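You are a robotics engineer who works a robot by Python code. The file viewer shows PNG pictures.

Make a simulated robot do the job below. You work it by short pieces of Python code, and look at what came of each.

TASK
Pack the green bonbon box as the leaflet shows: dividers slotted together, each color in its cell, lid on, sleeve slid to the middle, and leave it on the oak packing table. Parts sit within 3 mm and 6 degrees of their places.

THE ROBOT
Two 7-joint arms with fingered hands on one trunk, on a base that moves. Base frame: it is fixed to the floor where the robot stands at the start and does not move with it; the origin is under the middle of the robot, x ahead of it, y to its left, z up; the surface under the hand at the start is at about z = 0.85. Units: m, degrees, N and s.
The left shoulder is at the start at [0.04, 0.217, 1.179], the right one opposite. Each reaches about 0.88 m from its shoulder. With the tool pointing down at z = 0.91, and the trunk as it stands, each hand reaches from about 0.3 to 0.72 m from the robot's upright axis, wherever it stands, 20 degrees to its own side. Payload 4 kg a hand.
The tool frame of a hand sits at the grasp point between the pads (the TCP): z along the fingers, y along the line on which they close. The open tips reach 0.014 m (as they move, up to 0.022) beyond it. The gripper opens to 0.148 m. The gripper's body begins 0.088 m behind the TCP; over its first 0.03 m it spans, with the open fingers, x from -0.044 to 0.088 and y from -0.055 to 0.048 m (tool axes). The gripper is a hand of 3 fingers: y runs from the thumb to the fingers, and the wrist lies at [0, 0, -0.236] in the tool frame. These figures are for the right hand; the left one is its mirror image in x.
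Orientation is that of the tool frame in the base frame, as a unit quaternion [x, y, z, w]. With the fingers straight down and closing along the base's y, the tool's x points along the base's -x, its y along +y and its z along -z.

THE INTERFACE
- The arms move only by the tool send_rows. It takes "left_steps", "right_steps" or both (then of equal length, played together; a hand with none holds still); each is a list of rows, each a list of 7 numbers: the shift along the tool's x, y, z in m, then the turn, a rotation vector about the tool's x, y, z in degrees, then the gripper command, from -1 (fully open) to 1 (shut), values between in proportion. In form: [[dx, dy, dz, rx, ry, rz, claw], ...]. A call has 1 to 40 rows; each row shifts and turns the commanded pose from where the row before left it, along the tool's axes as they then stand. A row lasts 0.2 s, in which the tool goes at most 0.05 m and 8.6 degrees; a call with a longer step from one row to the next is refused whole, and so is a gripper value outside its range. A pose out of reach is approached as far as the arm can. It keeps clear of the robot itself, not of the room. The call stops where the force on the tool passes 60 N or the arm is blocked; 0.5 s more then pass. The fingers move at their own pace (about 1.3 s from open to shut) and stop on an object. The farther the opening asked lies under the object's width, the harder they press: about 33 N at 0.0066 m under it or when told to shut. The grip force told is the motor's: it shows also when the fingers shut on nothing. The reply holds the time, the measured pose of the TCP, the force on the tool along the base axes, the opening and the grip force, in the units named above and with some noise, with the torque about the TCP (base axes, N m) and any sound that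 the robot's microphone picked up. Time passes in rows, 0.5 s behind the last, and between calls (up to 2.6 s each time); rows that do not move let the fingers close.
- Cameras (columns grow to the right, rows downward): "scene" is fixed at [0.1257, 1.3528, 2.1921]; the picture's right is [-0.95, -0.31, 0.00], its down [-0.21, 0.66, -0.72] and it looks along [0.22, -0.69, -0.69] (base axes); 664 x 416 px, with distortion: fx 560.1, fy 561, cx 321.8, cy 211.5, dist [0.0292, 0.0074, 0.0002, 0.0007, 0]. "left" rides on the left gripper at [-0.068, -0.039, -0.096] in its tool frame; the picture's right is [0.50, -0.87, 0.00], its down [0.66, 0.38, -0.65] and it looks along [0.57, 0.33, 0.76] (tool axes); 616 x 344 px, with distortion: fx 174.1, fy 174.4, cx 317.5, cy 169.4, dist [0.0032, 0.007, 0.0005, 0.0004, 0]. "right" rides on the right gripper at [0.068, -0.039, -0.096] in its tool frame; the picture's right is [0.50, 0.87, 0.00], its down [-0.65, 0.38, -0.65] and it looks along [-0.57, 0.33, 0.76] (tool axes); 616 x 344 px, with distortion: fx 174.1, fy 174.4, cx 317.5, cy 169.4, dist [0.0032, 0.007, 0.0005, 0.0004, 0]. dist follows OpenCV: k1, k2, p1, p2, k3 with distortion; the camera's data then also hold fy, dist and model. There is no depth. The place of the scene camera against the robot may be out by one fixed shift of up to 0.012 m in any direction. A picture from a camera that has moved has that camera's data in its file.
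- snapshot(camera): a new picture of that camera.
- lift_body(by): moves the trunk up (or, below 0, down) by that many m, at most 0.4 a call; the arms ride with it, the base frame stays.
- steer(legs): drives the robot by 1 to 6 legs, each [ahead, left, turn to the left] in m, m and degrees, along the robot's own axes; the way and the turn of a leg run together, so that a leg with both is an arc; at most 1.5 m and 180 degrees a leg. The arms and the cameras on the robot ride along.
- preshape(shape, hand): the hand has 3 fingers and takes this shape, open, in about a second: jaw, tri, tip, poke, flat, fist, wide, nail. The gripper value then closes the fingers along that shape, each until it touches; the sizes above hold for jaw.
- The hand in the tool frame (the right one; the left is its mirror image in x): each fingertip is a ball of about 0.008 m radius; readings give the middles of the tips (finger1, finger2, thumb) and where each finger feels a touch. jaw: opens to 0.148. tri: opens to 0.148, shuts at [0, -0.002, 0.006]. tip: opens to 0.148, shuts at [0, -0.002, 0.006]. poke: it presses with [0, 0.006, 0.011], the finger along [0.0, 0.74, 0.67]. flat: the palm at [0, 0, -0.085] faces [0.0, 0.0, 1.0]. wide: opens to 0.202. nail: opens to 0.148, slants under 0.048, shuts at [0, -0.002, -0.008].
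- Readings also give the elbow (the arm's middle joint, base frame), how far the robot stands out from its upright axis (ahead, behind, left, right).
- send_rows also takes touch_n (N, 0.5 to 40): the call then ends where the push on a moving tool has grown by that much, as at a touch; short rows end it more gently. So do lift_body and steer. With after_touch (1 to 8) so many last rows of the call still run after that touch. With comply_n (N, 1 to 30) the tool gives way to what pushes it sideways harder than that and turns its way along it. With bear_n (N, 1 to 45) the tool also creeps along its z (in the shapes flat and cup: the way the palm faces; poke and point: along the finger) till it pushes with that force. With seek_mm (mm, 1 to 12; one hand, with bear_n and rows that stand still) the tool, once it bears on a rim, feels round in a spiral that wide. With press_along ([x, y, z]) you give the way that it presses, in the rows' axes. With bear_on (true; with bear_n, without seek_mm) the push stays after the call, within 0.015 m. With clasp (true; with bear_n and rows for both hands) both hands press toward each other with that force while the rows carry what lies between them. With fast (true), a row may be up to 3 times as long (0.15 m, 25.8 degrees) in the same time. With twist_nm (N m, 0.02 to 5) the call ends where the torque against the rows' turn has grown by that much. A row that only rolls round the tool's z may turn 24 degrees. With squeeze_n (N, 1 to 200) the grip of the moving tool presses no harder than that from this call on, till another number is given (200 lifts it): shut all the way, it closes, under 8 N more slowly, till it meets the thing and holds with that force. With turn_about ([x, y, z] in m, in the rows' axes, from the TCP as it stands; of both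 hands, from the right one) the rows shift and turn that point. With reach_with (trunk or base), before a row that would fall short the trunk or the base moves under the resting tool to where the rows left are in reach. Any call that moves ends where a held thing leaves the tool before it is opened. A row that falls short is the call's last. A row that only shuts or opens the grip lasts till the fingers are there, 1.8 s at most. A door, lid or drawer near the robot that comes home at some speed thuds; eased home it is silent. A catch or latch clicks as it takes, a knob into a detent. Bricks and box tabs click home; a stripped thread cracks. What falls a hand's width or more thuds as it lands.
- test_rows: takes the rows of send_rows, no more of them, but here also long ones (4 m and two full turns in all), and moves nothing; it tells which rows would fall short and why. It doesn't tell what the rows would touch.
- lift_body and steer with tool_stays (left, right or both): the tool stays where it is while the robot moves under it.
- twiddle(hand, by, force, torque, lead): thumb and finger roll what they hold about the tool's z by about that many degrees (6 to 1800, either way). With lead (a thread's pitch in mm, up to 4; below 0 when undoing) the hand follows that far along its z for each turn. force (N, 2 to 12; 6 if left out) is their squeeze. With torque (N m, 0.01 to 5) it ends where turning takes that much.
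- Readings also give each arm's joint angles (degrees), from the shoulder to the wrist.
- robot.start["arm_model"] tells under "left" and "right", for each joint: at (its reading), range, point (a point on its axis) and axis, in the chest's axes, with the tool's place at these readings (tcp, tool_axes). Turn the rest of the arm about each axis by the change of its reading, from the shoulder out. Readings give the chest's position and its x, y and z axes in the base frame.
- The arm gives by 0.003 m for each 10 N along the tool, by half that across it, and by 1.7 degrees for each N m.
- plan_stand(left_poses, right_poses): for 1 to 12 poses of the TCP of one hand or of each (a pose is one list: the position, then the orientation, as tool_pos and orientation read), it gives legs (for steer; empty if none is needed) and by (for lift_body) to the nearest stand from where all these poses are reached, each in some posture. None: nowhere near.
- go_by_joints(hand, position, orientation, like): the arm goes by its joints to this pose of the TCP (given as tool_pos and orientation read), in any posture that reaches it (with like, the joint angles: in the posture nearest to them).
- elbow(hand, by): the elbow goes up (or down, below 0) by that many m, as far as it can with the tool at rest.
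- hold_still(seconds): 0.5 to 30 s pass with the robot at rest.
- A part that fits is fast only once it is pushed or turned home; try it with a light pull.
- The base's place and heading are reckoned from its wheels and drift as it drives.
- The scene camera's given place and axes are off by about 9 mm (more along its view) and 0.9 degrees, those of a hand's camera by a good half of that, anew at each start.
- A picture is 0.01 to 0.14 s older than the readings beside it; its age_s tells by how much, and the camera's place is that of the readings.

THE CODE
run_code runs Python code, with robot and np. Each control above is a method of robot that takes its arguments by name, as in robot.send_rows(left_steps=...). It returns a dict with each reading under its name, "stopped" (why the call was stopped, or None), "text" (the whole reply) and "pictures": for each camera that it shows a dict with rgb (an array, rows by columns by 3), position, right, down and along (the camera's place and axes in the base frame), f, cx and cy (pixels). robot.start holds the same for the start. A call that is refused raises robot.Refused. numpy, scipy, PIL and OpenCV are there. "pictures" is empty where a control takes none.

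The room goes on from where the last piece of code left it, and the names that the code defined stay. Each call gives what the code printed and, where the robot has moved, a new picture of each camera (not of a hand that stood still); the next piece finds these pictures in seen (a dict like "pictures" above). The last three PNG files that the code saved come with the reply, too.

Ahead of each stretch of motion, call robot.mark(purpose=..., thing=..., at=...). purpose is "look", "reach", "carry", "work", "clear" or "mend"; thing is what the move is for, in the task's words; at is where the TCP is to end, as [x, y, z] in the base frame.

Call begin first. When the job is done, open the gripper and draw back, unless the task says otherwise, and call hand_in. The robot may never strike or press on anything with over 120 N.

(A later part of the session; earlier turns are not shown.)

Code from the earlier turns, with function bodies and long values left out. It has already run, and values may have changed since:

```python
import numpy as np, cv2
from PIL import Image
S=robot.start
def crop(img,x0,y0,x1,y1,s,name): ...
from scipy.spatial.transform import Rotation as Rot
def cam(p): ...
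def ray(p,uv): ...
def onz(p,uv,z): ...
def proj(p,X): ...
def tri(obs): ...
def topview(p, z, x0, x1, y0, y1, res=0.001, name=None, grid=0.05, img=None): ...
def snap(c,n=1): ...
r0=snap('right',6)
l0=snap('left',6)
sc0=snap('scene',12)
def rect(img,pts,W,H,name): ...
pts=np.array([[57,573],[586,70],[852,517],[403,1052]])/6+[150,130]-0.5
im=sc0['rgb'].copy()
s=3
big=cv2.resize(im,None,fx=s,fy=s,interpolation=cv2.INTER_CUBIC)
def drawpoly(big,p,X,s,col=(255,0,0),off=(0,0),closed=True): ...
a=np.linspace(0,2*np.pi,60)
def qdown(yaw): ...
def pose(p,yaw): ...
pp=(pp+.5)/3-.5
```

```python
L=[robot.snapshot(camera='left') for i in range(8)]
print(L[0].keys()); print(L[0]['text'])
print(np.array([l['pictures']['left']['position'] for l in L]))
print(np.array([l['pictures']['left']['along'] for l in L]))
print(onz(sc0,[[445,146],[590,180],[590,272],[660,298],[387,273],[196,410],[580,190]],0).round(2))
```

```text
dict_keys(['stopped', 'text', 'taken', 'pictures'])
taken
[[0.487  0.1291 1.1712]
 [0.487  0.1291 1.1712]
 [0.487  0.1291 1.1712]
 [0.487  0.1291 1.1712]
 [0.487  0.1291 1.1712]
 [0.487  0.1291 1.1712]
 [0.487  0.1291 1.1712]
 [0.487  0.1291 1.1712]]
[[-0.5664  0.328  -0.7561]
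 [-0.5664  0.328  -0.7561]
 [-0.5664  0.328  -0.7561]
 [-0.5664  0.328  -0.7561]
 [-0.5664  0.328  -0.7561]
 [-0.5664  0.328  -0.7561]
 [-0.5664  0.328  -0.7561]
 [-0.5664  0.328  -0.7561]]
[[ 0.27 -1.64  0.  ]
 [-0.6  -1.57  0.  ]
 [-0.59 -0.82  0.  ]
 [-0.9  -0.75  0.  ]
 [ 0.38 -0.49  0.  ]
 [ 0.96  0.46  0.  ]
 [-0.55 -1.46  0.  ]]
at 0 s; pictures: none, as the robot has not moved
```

```python
import pickle
LOG=[]; ST={'r':S}
def keep(r,tag=''):
    ST['r']=r
    LOG.append((tag,r))
    return r
def brief(r,h='left'):
    print('stopped:',r['stopped'],'t',r.get('t'))
    for k in ['tool_pos','orientation','wrist_force','moment','opening','gripper_force','fingertips','joint angles','elbow']:
        print(' ',h,k,r.get(h+'_'+k))
    known=set(S.keys())
    for k in r:
        if k not in known: print('  extra',k,r[k])
def arc(dx,dy,turn):
    th=np.radians(turn)
    if abs(th)<1e-6: return [dx,dy,0]
    A=np.array([[np.sin(th)/th,-(1-np.cos(th))/th],[(1-np.cos(th))/th,np.sin(th)/th]])
    a=np.linalg.solve(A,[dx,dy]); return [float(a[0]),float(a[1]),float(turn)]
keep(S,'start')
leg=arc(0.113,-0.171,-25); print(leg)
robot.mark(purpose='reach',thing='long divider',at=[0.62,0.25,0.9])
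r=keep(robot.steer(legs=[leg]),'drive1'); print(r['text'])
```

```text
[0.14850789767996483, -0.1436255775994581, -25.0]
t: 2.4
left_tool_pos: [0.5662, -0.1816, 1.0774]
left_orientation: [0.205, 0.979, 0.0, 0.0]
left_wrist_force: [-0.1, 0.3, 0.1]
left_moment: [-0.01, 0.01, -0.01]
left_opening: 0.1478
left_gripper_force: 0.0
left_shape: jaw
left_fingertips: [[-0.0714, 0.0404, 0.0061], [0.0715, 0.0409, 0.0055], [0.0008, -0.0819, 0.0052]]
left_joint angles: [105.2, 40.3, -83.5, 115.6, -115.4, 123.5, -55.5]
left_elbow: [0.5865, 0.0896, 1.2608]
right_tool_pos: [0.4159, -0.5036, 1.1219]
right_orientation: [0.206, 0.978, 0.0, -0.001]
right_wrist_force: [-0.3, 0.6, -1.1]
right_moment: [-0.04, -0.05, 0.01]
right_opening: 0.148
right_gripper_force: 0.1
right_shape: jaw
right_fingertips: [[0.0712, 0.0414, 0.0066], [-0.0713, 0.0409, 0.0053], [0.0002, -0.0815, 0.0065]]
right_joint angles: [105.8, 41.1, -75.4, 113.3, -120.3, 137.1, 115.3]
right_elbow: [0.2325, -0.696, 1.267]
trunk travel left (down, up): [-0.35, 0.156]
robot x, y, heading: [0.111, -0.17, -23.8]
stands out: [0.513, 0.276, 0.497, 0.504]
chest position: [0.1188, -0.1706, 1.1778]
chest axes: [[0.915, -0.4034, -0.004], [0.4034, 0.915, -0.0003], [0.0038, -0.0013, 1.0]]
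at 2 s; pictures: scene, right, left
```

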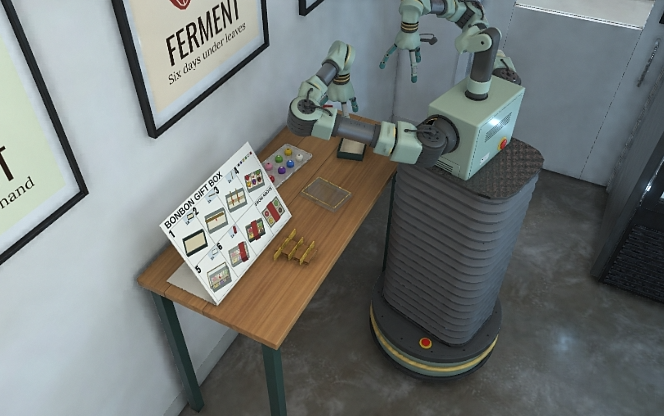

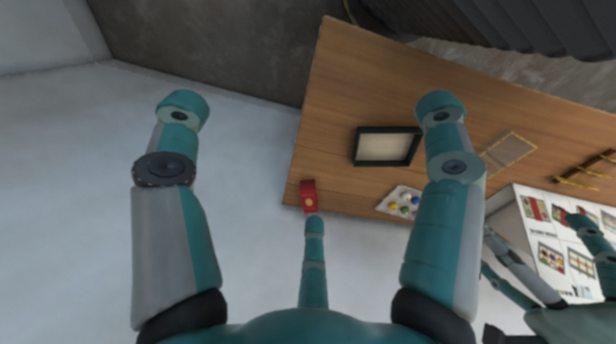

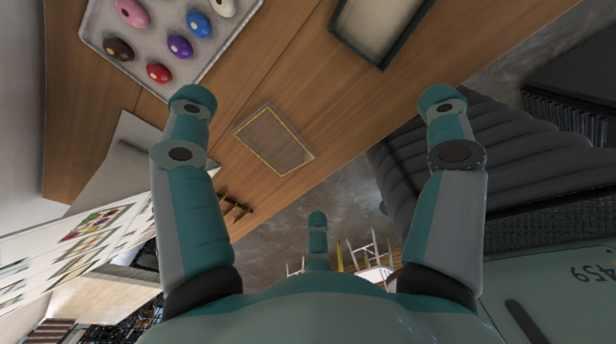

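```python
sc1=snap('scene',8); r1=snap('right',8); l1=snap('left',8)
crop(l1['rgb'],310,0,450,85,9,'a.png')
crop(l1['rgb'],70,0,280,110,7,'b.png')
topview(l1,0.85,0.4,0.9,-0.42,0.35,res=0.0005,name='c.png')
```

```text
at 2 s; pictures: a.png, b.png, c.png
```

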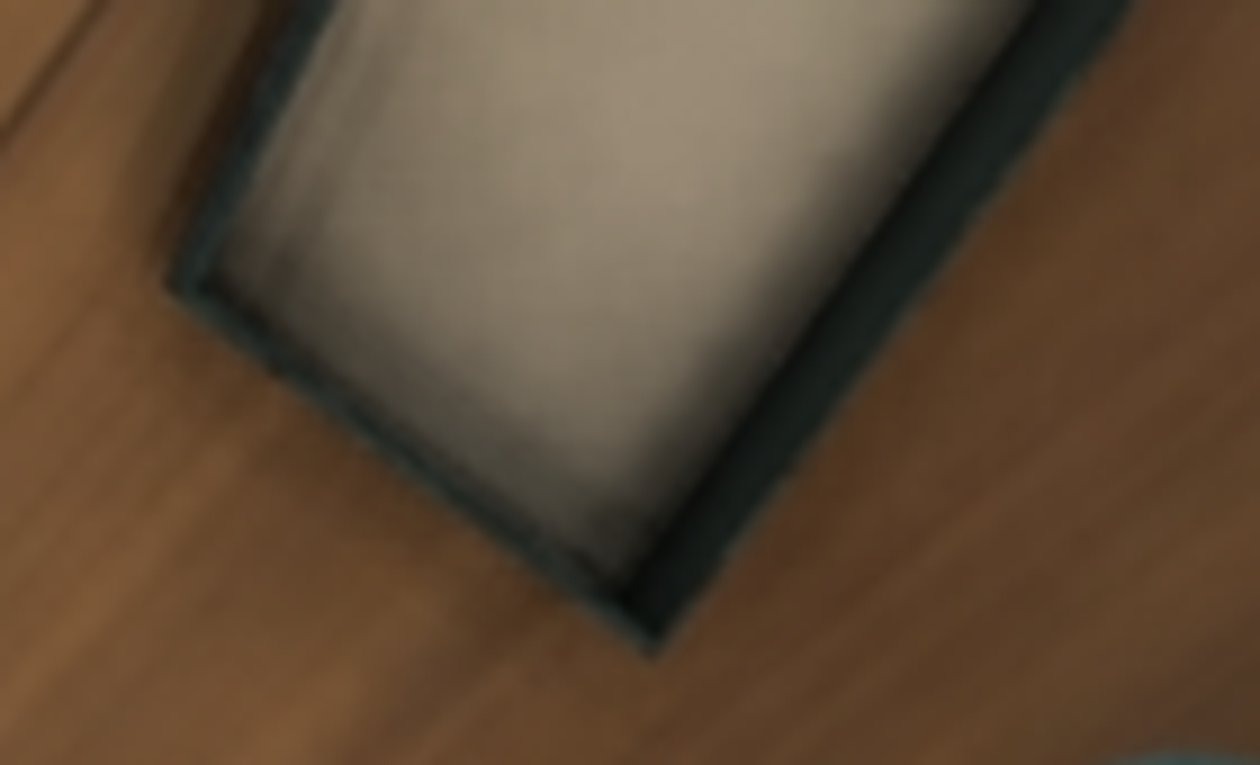

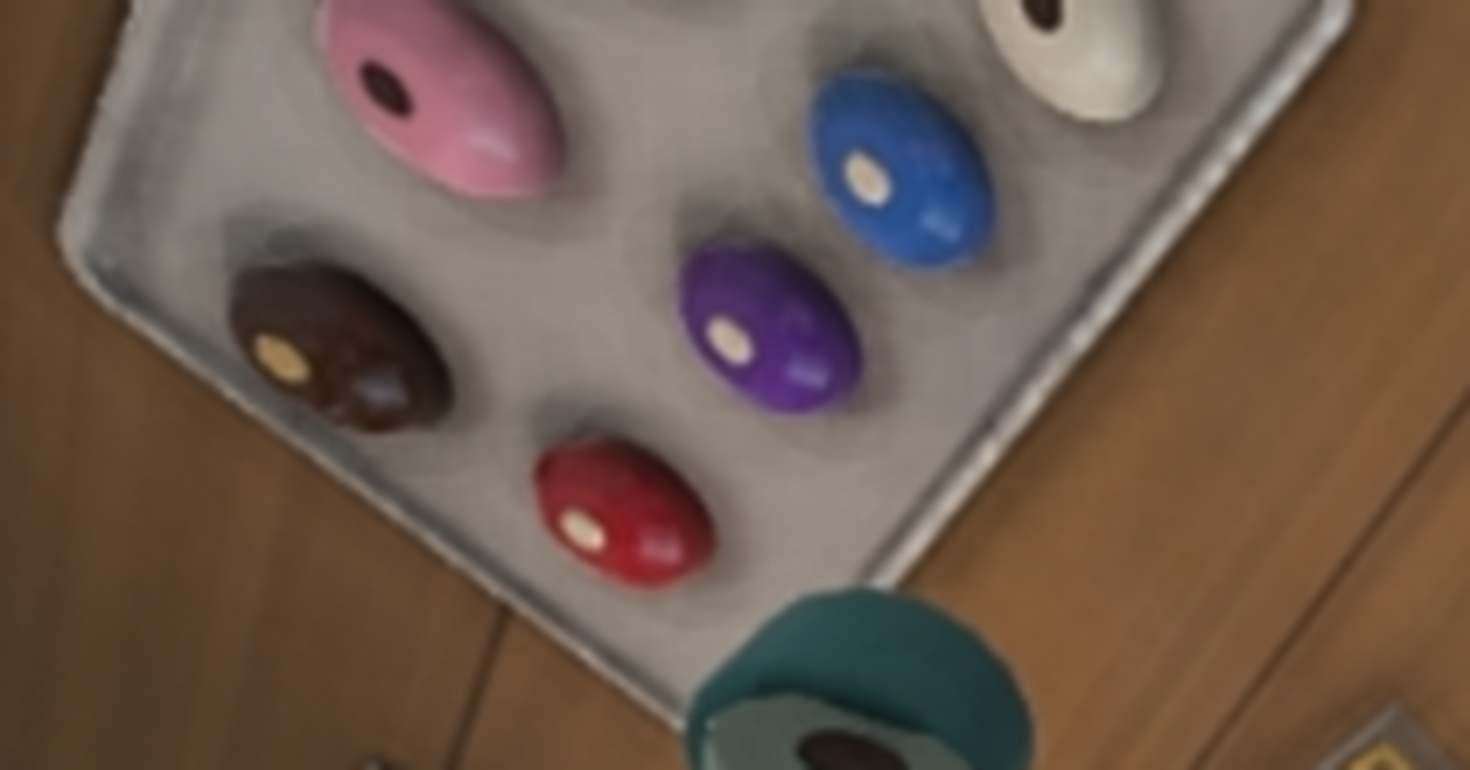

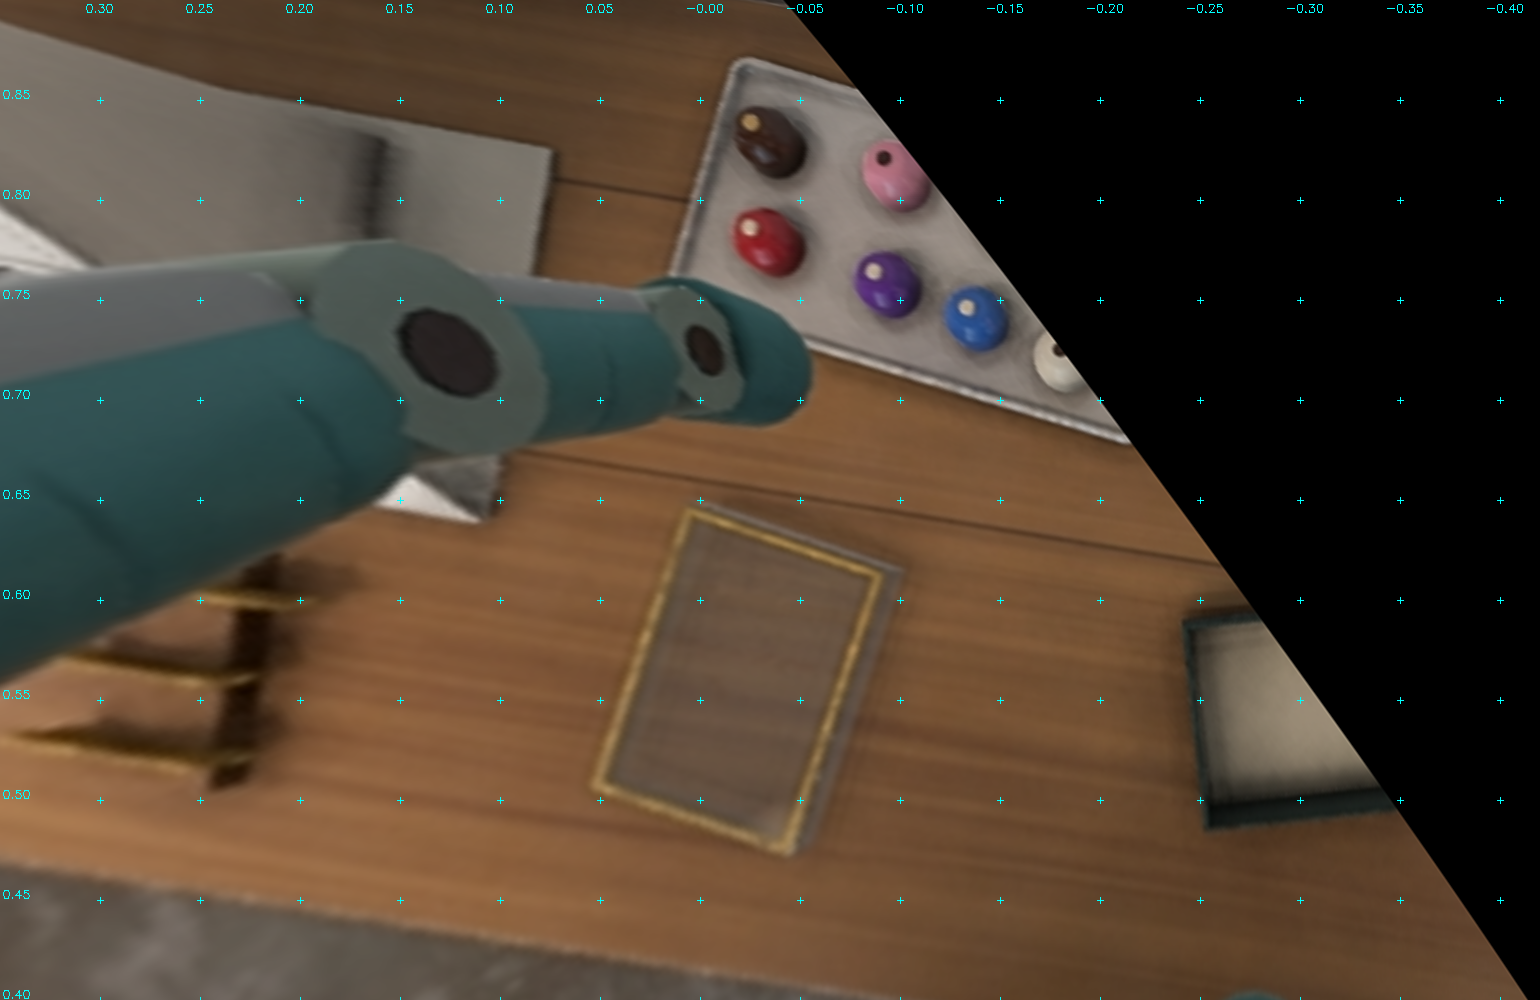

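```python
def meas(h,r=None):
    r=r or ST['r']; return np.array(r[h+'_tool_pos'],float),Rot.from_quat(r[h+'_orientation'])
def yawof(R):
    y=R.apply([0,1,0]); return np.degrees(np.arctan2(-y[0],y[1]))
CMD={}; CLAW={'left':-1.0,'right':-1.0}
def sync(h): CMD[h]=meas(h)
sync('left'); sync('right')
def claw(op): return float(np.clip(1-2*op/0.148,-1,1))
def plan(h,wps,step=0.035,rstep=7.5,n=None,ease=True,start=None):
    # wps: list of (p,R,claw or None); one smooth run through them
    p0,R0=start or CMD[h]; P=[np.array(p0)];Rs=[R0];C=[CLAW[h]]
    for p,R,c in wps:
        P.append(np.array(p,float) if p is not None else P[-1]); Rs.append(R if R is not None else Rs[-1]); C.append(C[-1] if c is None else c)
    d=[max(np.linalg.norm(P[i+1]-P[i])/step,np.degrees((Rs[i].inv()*Rs[i+1]).magnitude())/rstep,1e-3) for i in range(len(P)-1)]
    cum=np.r_[0,np.cumsum(d)]
    N=n or int(np.ceil(cum[-1]+(1.0 if ease and cum[-1]>1.5 else 0)))
    N=max(N,1)
    w=np.ones(N)
    if ease and N>=3: w[0]=w[-1]=0.5
    s=np.cumsum(w)/w.sum()*cum[-1]
    rows=[];pp,RR=P[0],Rs[0]
    for t in s:
        i=min(np.searchsorted(cum,t-1e-9)-1,len(d)-1); i=max(i,0); f=min((t-cum[i])/d[i],1)
        p=P[i]+(P[i+1]-P[i])*f; R=Rs[i]*Rot.from_rotvec((Rs[i].inv()*Rs[i+1]).as_rotvec()*f); c=C[i]+(C[i+1]-C[i])*f
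        rows.append([float(v) for v in list(RR.inv().apply(p-pp))+list(np.degrees((RR.inv()*R).as_rotvec()))+[np.clip(c,-1,1)]])
        pp,RR=p,R
    return rows,(pp,RR),C[-1]
def go(h,wps,tag='',hold=0,step=0.035,rstep=7.5,n=None,ease=True,quiet=False,**kw):
    rows,end,c=plan(h,wps,step,rstep,n,ease)
    rows+= [[0,0,0,0,0,0,c]]*hold
    r=keep(robot.send_rows(**{h+'_steps':rows},**kw),tag)
    CLAW[h]=c; CMD[h]=end
    p,R=meas(h)
    err=p-end[0]; eang=np.degrees((R*end[1].inv()).as_rotvec())
    if r['stopped'] or 'bear_n' in kw or 'comply_n' in kw: sync(h)
    if not quiet:
        print(tag,'rows',len(rows),'stopped',r['stopped'],'pos',p,'yaw %.2f'%yawof(R),'err mm',(err*1000).round(1),'eang',eang.round(2))
        print('   F',r[h+'_wrist_force'],'M',r[h+'_moment'],'open',r[h+'_opening'],'grip',r[h+'_gripper_force'],'J',r[h+'_joint angles'])
        print('   tips',r[h+'_fingertips'])
        for k in r:
            if k not in S: print('   extra',k,r[k])
    return r
def test(h,wps,**k):
    rows,end,c=plan(h,wps,**k); return robot.test_rows(**{h+'_steps':rows})['text']
print(test('left',[([0.58,0.0,1.02],qdown(35),0),([0.60,0.17,0.97],qdown(80),0.5),([0.607,0.245,0.88],qdown(80),0.6)]))
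VIEWS=[]
def view(h='left',tag='',n=4):
    p=snap(h,n); p['tag']=tag; p['hand']=h; p['tool']=meas(h); p['cmd']=CMD[h]; p['tips']=np.array(ST['r'][h+'_fingertips']); p['joints']=np.array(ST['r'][h+'_joint angles']); p['read']={k:v for k,v in ST['r'].items() if k!='pictures'}
    VIEWS.append(p); return p
v=view('left','after drive')
r=go('left',[([0.58,-0.02,1.02],qdown(35),claw(0.09))],'toward divider 1')
v=view('left','way1')
Image.fromarray(v['rgb']).resize((1232,688),Image.LANCZOS).save('a.png')
```

```text
every row is in reach
left fingertips at the last pose, as now bent (base frame): [[0.578, 0.323, 0.875], [0.553, 0.183, 0.875], [0.687, 0.232, 0.875]]
toward divider 1 rows 9 stopped None pos [ 0.5785 -0.0203  1.0199] yaw 34.91 err mm [-1.5 -0.3 -0.1] eang [-0.29  0.15 -0.09]
   F [-0.2, 0.5, -0.2] M [0.01, 0.0, -0.02] open 0.0888 grip 0.0 J [96.2, 68.3, -80.6, 127.5, -122.7, 124.9, -14.7]
   tips [[-0.0462, 0.0272, 0.0057], [0.0457, 0.0266, 0.0057], [-0.0005, -0.0531, 0.0066]]
   extra left joints allow a turn about the tool's z of [160.0, -210.0]
at 5 s; pictures: scene, left, a.png
```

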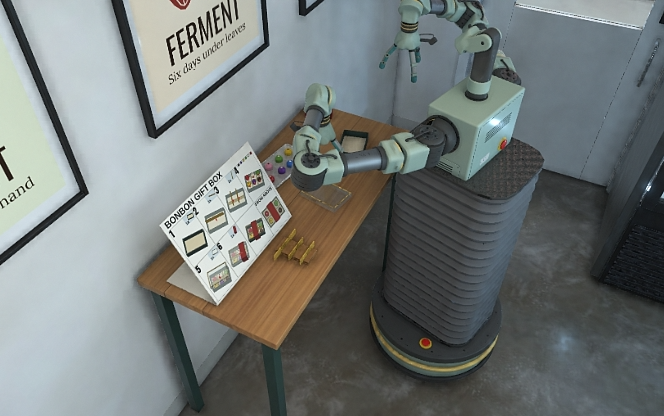

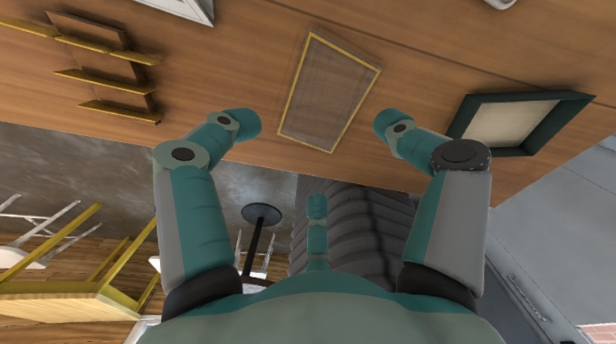

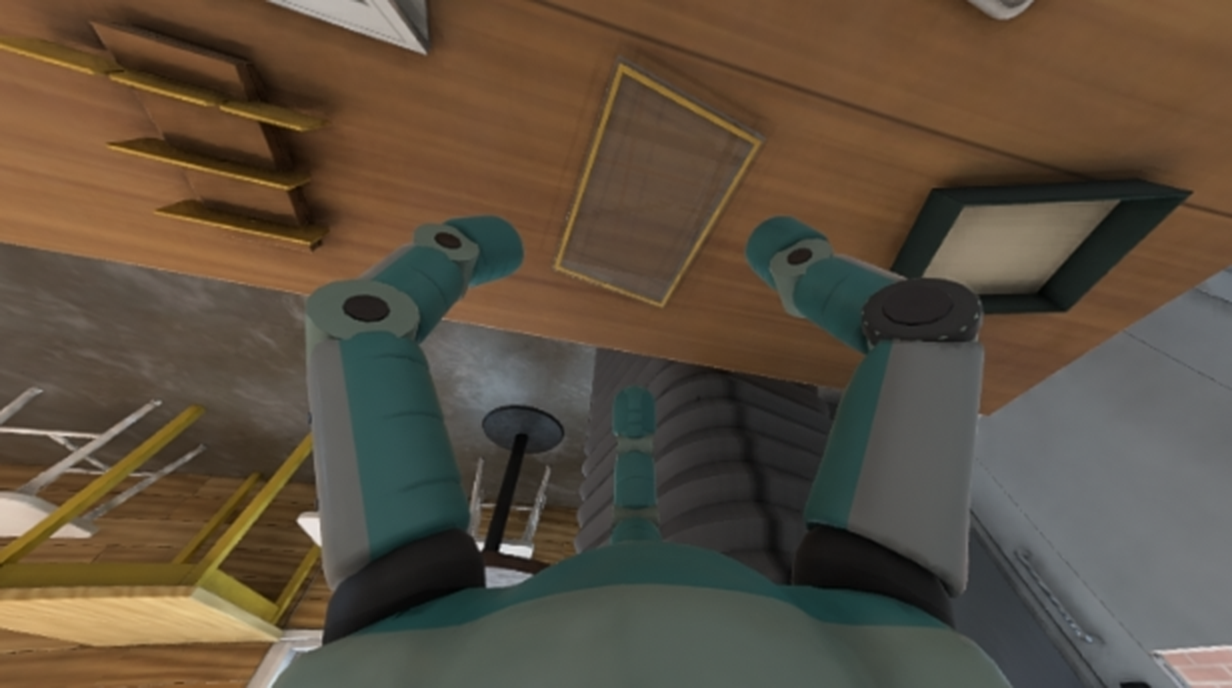

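```python
r=go('left',[([0.59,0.16,0.965],qdown(72),claw(0.04))],'toward divider 2')
v=view('left','way2')
Image.fromarray(v['rgb']).resize((1848,1032),Image.LANCZOS).save('a.png')
topview(v,0.878,0.48,0.68,0.14,0.38,res=0.0002,name='b.png',grid=0.02)
```

```text
toward divider 2 rows 7 stopped None pos [0.5884 0.1594 0.964 ] yaw 71.93 err mm [-1.6 -0.6 -1. ] eang [ 0.19  0.13 -0.07]
   F [0.3, 0.0, -1.1] M [-0.01, 0.0, -0.03] open 0.0366 grip 0.1 J [87.0, 95.3, -82.7, 120.8, -125.7, 114.7, -6.7]
   tips [[-0.0152, 0.0094, 0.0018], [0.0162, 0.0096, 0.0015], [0.0004, -0.0201, 0.0033]]
   extra left joints allow a turn about the tool's z of [160.0, -180.0]
at 7 s; pictures: scene, left, a.png, b.png
```

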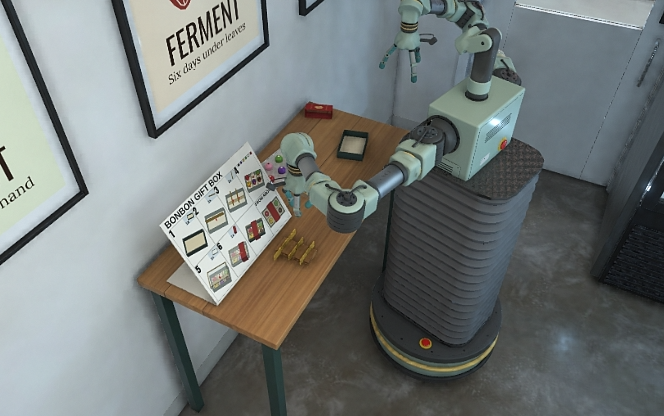

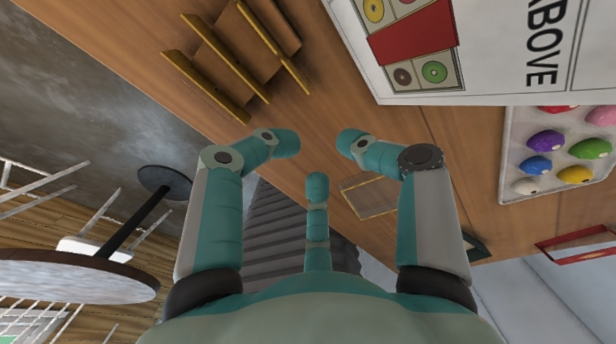

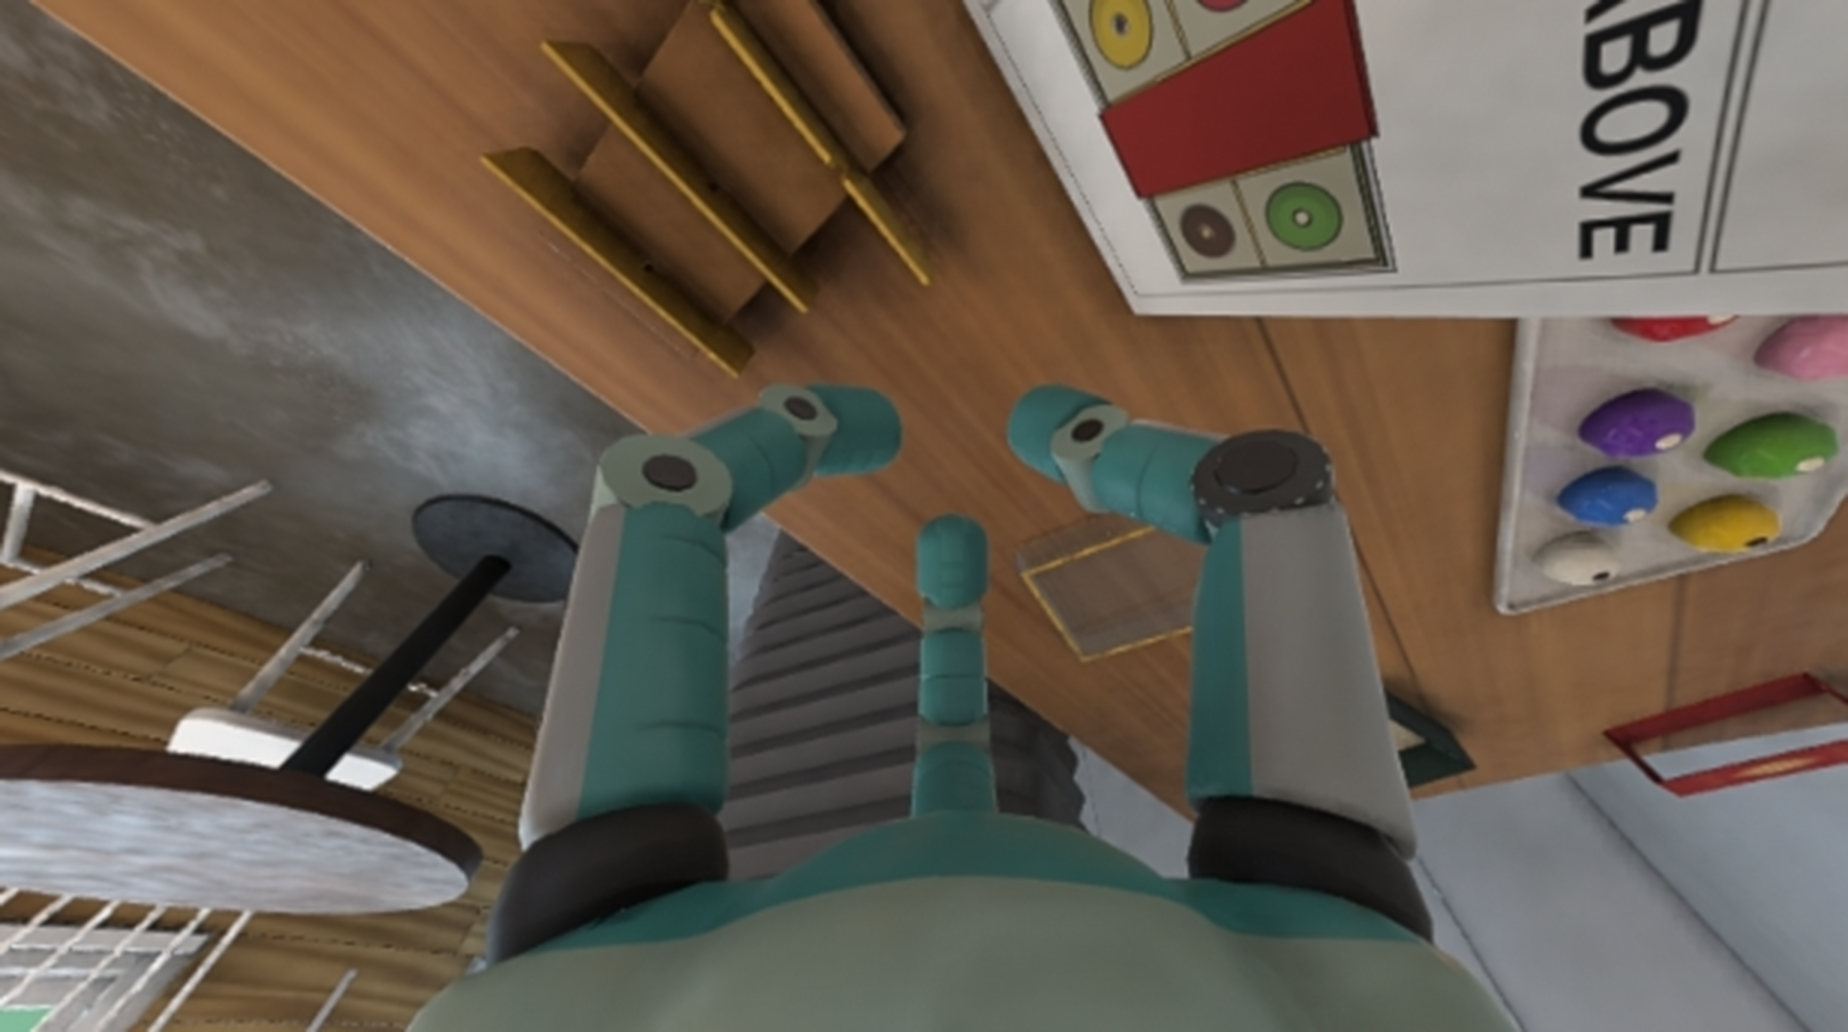

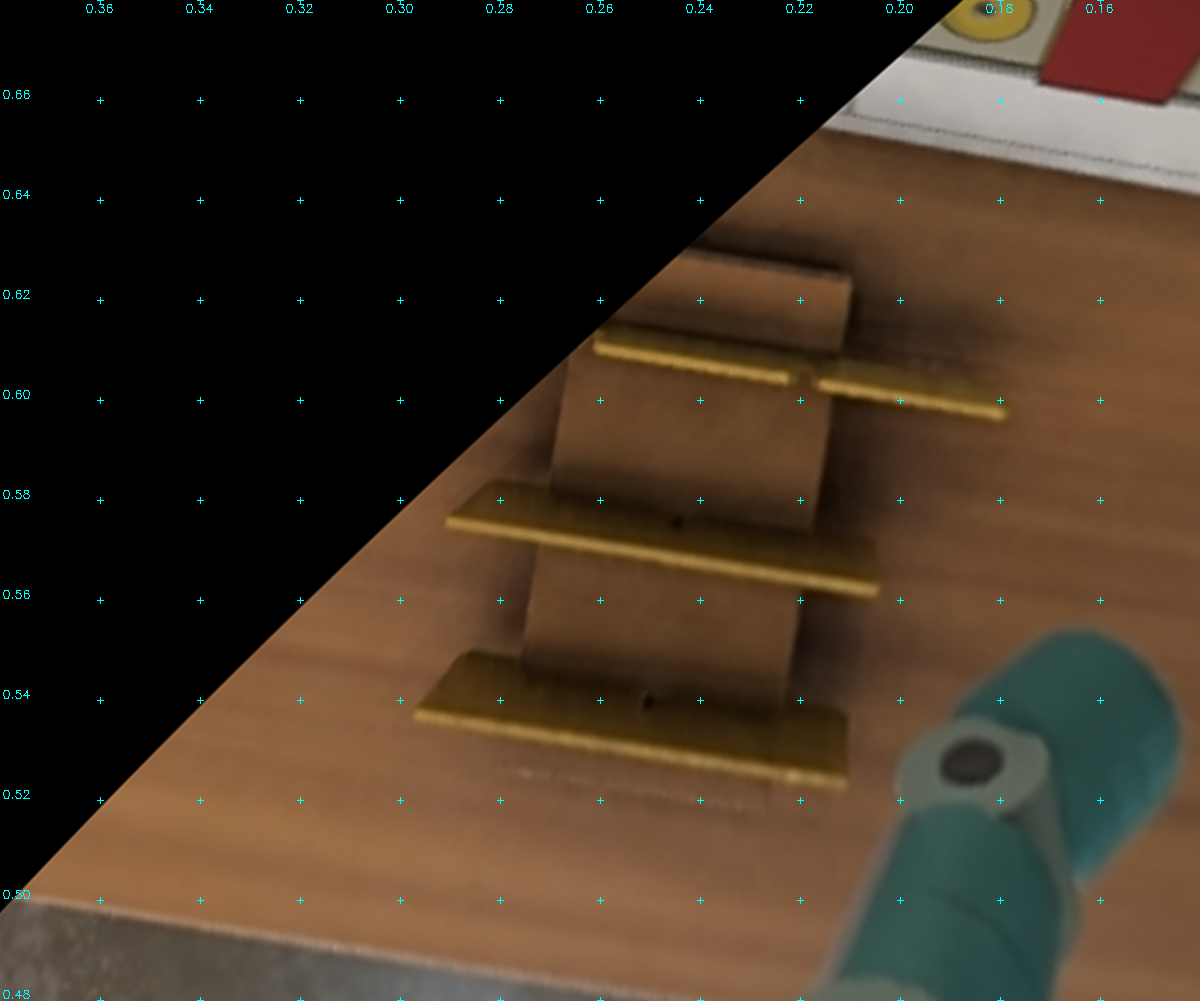

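```python
def overlay(p,box,s,polys=(),balls=(),pts=(),name='a.png',gain=1.0):
    x0,y0,x1,y1=box
    big=np.array(Image.fromarray(np.clip(p['rgb'][y0:y1,x0:x1]*float(gain),0,255).astype(np.uint8)).resize(((x1-x0)*s,(y1-y0)*s),Image.BICUBIC))
    for X,col in polys:
        X=np.array(X,float); Y=[]
        for i in range(len(X)-1): Y+=list(np.linspace(X[i],X[i+1],8))
        drawpoly(big,p,np.array(Y),s,col,(x0,y0),False)
    c=cam(p)[0]
    for X,rad in balls:
        d=np.array(X)-c; D=np.linalg.norm(d); d/=D; e1=np.cross(d,[0.3,0.2,1]); e1/=np.linalg.norm(e1); e2=np.cross(d,e1); a=np.linspace(0,2*np.pi,40)
        rr=rad*np.sqrt(1-rad**2/D**2)
        drawpoly(big,p,np.array(X)-d*rad**2/D+rr*(np.outer(np.cos(a),e1)+np.outer(np.sin(a),e2)),s,(255,0,0),(x0,y0))
    for X in pts:
        uv=(proj(p,X)[0]+0.5-[x0,y0])*s-0.5; cv2.drawMarker(big,tuple(int(round(t)) for t in uv),(255,0,255),cv2.MARKER_CROSS,12,1)
    if name: Image.fromarray(big).save(name)
    return big
for v,nm,box,s in [(VIEWS[2],'a.png',(230,110,400,230),8),(VIEWS[1],'b.png',(190,90,440,240),6),(VIEWS[0],'c.png',(150,70,490,260),4)]:
    p,R=v['tool']; overlay(v,box,s,balls=[(p+R.apply(t),0.008) for t in v['tips']],name=nm)
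    c,Rm,K,d=cam(v); print(R.inv().apply(c-p), R.inv().apply(Rm).round(4).tolist())
print(ST['r']['text'])
```

```text
[-0.06670347 -0.03869147 -0.09586932] [[0.5006, -0.8657, -0.0019], [0.654, 0.3796, -0.6544], [0.5672, 0.3263, 0.7562]]
[-0.06572171 -0.04011212 -0.09542623] [[0.5009, -0.8655, 0.0033], [0.6562, 0.3773, -0.6535], [0.5644, 0.3295, 0.7569]]
[-0.06564215 -0.03969935 -0.0935    ] [[0.5017, -0.865, 0.0006], [0.6539, 0.3787, -0.655], [0.5664, 0.329, 0.7556]]
t: 7.4
left_tool_pos: [0.5884, 0.1594, 0.964]
left_orientation: [-0.587, 0.809, 0.002, 0.0]
left_wrist_force: [0.3, 0.0, -1.1]
left_moment: [-0.01, 0.0, -0.03]
left_opening: 0.0366
left_gripper_force: 0.1
left_shape: jaw
left_fingertips: [[-0.0152, 0.0094, 0.0018], [0.0162, 0.0096, 0.0015], [0.0004, -0.0201, 0.0033]]
left_joint angles: [87.0, 95.3, -82.7, 120.8, -125.7, 114.7, -6.7]
left_elbow: [0.3815, 0.3523, 1.185]
right_tool_pos: [0.4169, -0.5038, 1.1225]
right_orientation: [0.206, 0.978, 0.0, -0.001]
right_wrist_force: [0.4, 0.3, -0.2]
right_moment: [0.03, 0.01, 0.04]
right_opening: 0.148
right_gripper_force: 0.1
right_shape: jaw
right_fingertips: [[0.0712, 0.0414, 0.0066], [-0.0713, 0.0409, 0.0053], [0.0002, -0.0815, 0.0065]]
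right_joint angles: [105.7, 41.0, -75.6, 112.9, -120.4, 137.0, 115.0]
right_elbow: [0.2293, -0.6968, 1.2661]
left joints allow a turn about the tool's z of: [160.0, -180.0]
trunk travel left (down, up): [-0.35, 0.156]
robot x, y, heading: [0.1109, -0.1698, -23.8]
stands out: [0.495, 0.276, 0.649, 0.503]
chest position: [0.1175, -0.1678, 1.1789]
chest axes: [[0.915, -0.4034, -0.0033], [0.4033, 0.915, -0.0011], [0.0034, -0.0003, 1.0]]
at 7 s; pictures: a.png, b.png, c.png
```

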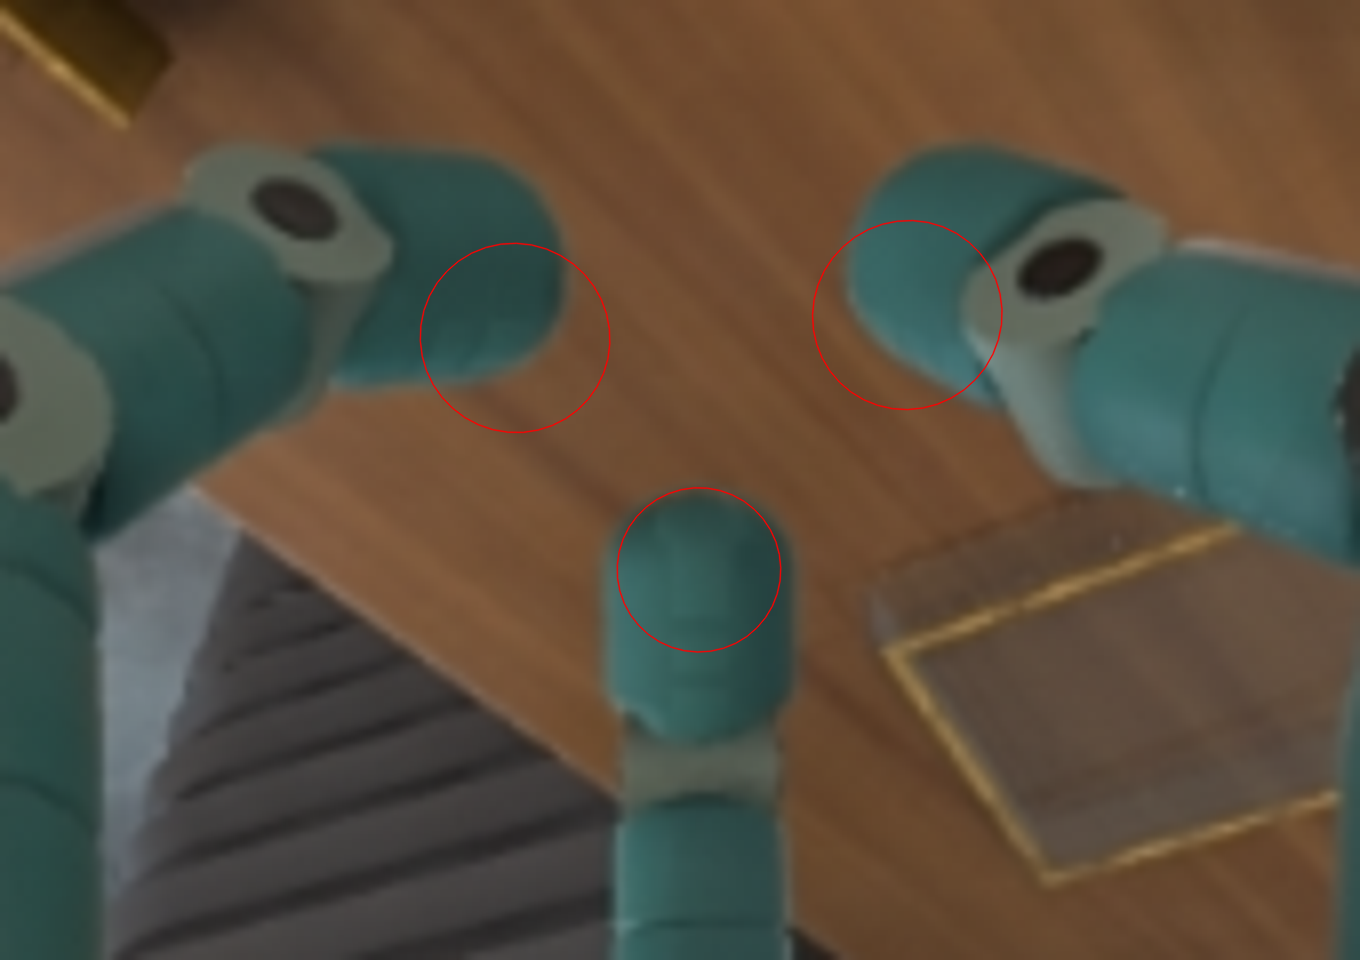

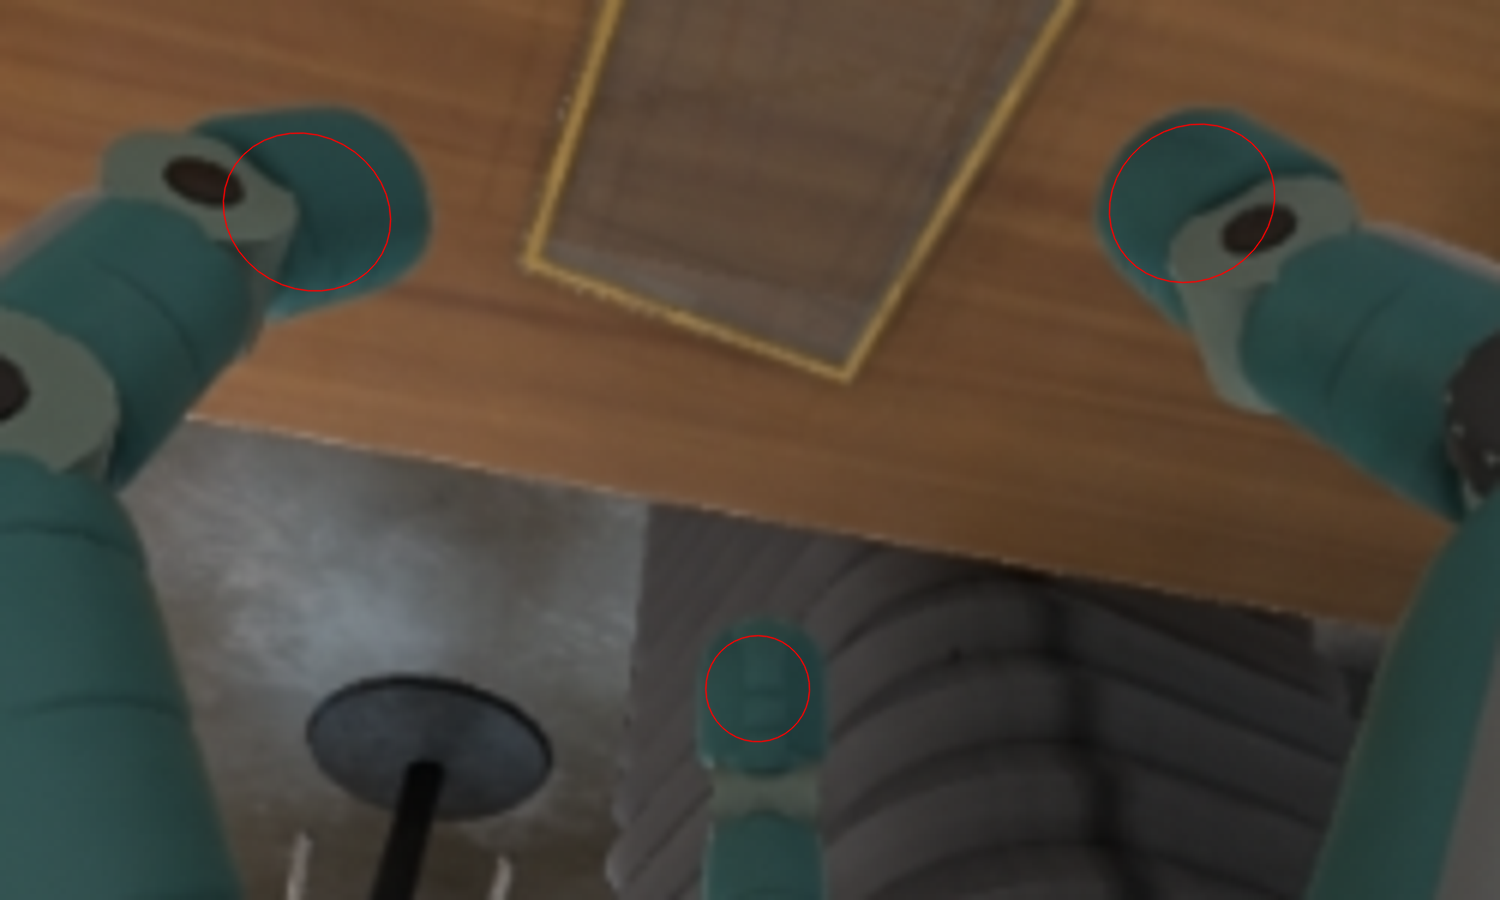

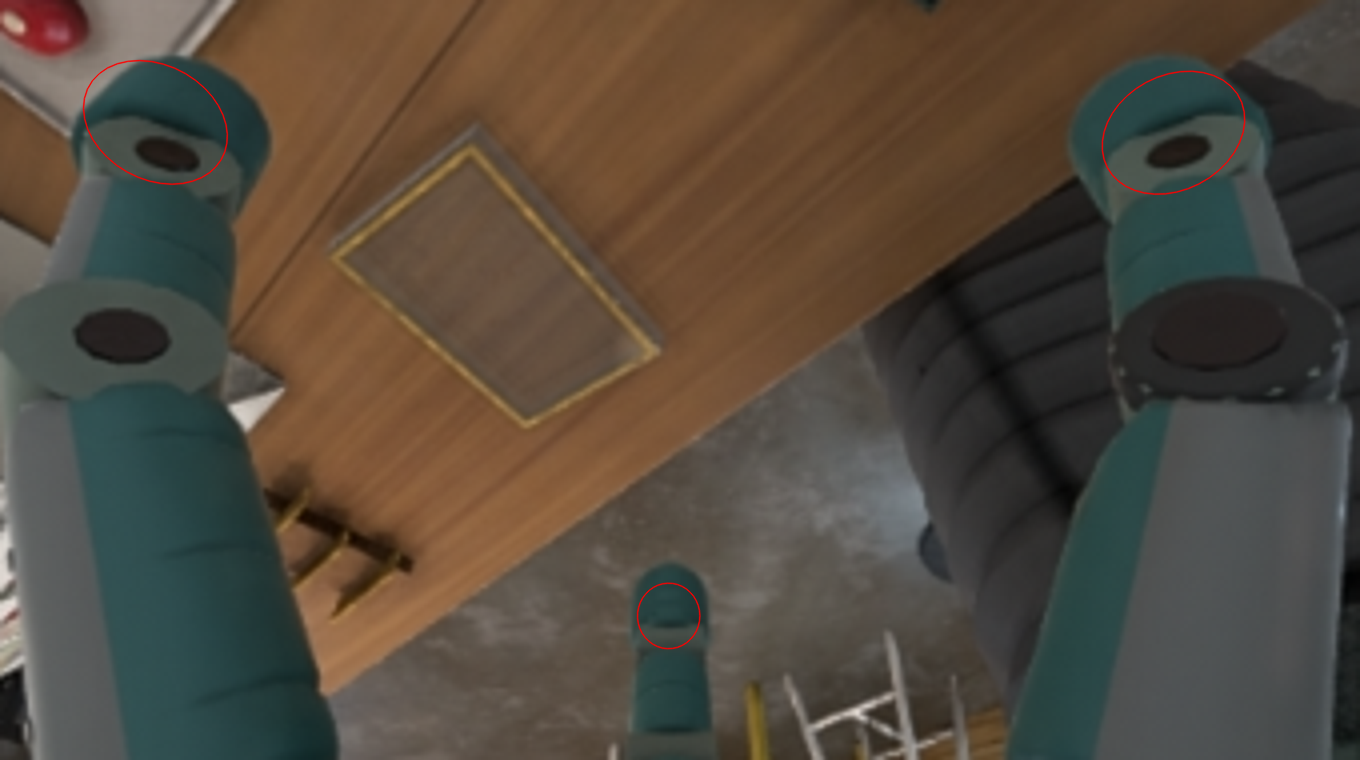

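```python
for i in range(3):
    r=keep(robot.hold_still(seconds=0.5),'still')
    p=robot.snapshot(camera='left')['pictures']['left']; q=robot.snapshot(camera='right')['pictures']['right']
    print(r['left_tool_pos'],r['left_orientation'],r['left_opening'],r['left_fingertips'],p['position'],p['along'],q['position'])
print(VIEWS[-1]['position'],VIEWS[-1]['along'],LOG[-4][1]['pictures']['left']['position'],r1['position'])
d=p['rgb'].astype(float)-VIEWS[-1]['rgb']; print(d.std())
```

```text
[0.5883, 0.1595, 0.964] [-0.586, 0.81, 0.003, 0.0] 0.0388 [[-0.023, 0.0147, 0.006], [0.0235, 0.0142, 0.0059], [0.0001, -0.0281, 0.0057]] [0.6462 0.2105 1.0599] [-0.4885 -0.4345 -0.7567] [ 0.3392 -0.5115  1.2191]
[0.5883, 0.1593, 0.964] [-0.586, 0.81, 0.002, -0.001] 0.0392 [[-0.0243, 0.0141, 0.006], [0.0235, 0.0142, 0.0059], [0.0001, -0.0281, 0.0057]] [0.6462 0.2103 1.0599] [-0.4887 -0.4343 -0.7566] [ 0.3392 -0.5115  1.2191]
[0.5884, 0.1593, 0.964] [-0.586, 0.81, 0.002, -0.001] 0.0392 [[-0.0243, 0.0141, 0.006], [0.0235, 0.0142, 0.0059], [0.0001, -0.0281, 0.0057]] [0.6462 0.2103 1.0599] [-0.4887 -0.4344 -0.7566] [ 0.3392 -0.5115  1.2191]
Traceback (most recent call last):
  File "code12", line 6, in <module>
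    print(VIEWS[-1]['position'],VIEWS[-1]['along'],LOG[-4][1]['pictures']['left']['position'],r1['position'])
                                                   ~~~~~~~~~~~~~~~~~~~~~~^^^^^^^^
KeyError: 'left'
at 9 s; pictures: scene
```

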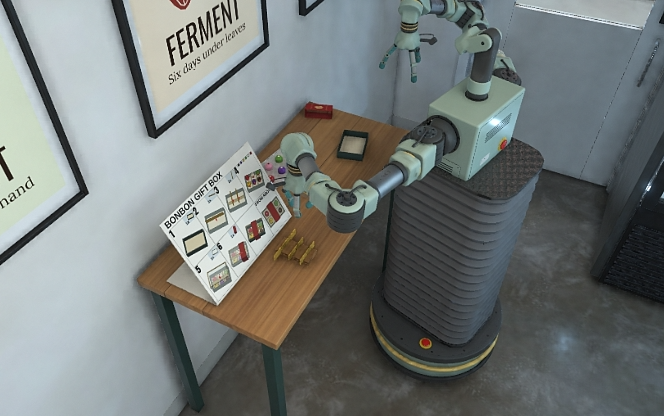

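```python
VIEWS.pop(); v=view('left','way2',8)
def zoom(p,box,s,name,gain=1.0,grid=10):
    x0,y0,x1,y1=box
    big=np.array(Image.fromarray(np.clip(p['rgb'][y0:y1,x0:x1]*float(gain),0,255).astype(np.uint8)).resize(((x1-x0)*s,(y1-y0)*s),Image.BICUBIC))
    if grid:
        for x in range(int(np.ceil(x0/grid))*grid,x1,grid):
            X=int((x+0.5-x0)*s); cv2.line(big,(X,0),(X,8),(0,255,255),1); cv2.putText(big,str(x),(X-12,20),0,0.4,(0,255,255),1)
        for y in range(int(np.ceil(y0/grid))*grid,y1,grid):
            Y=int((y+0.5-y0)*s); cv2.line(big,(0,Y),(8,Y),(0,255,255),1); cv2.putText(big,str(y),(10,Y+4),0,0.4,(0,255,255),1)
    Image.fromarray(big).save(name)
def unz(box,s,pts): return (np.array(pts,float)+0.5)/s-0.5+np.array(box[:2])
zoom(VIEWS[1],(0,0,180,135),8,'a.png',1.3)
zoom(VIEWS[2],(150,0,330,135),8,'b.png',1.3)
```

```text
at 9 s; pictures: a.png, b.png
```

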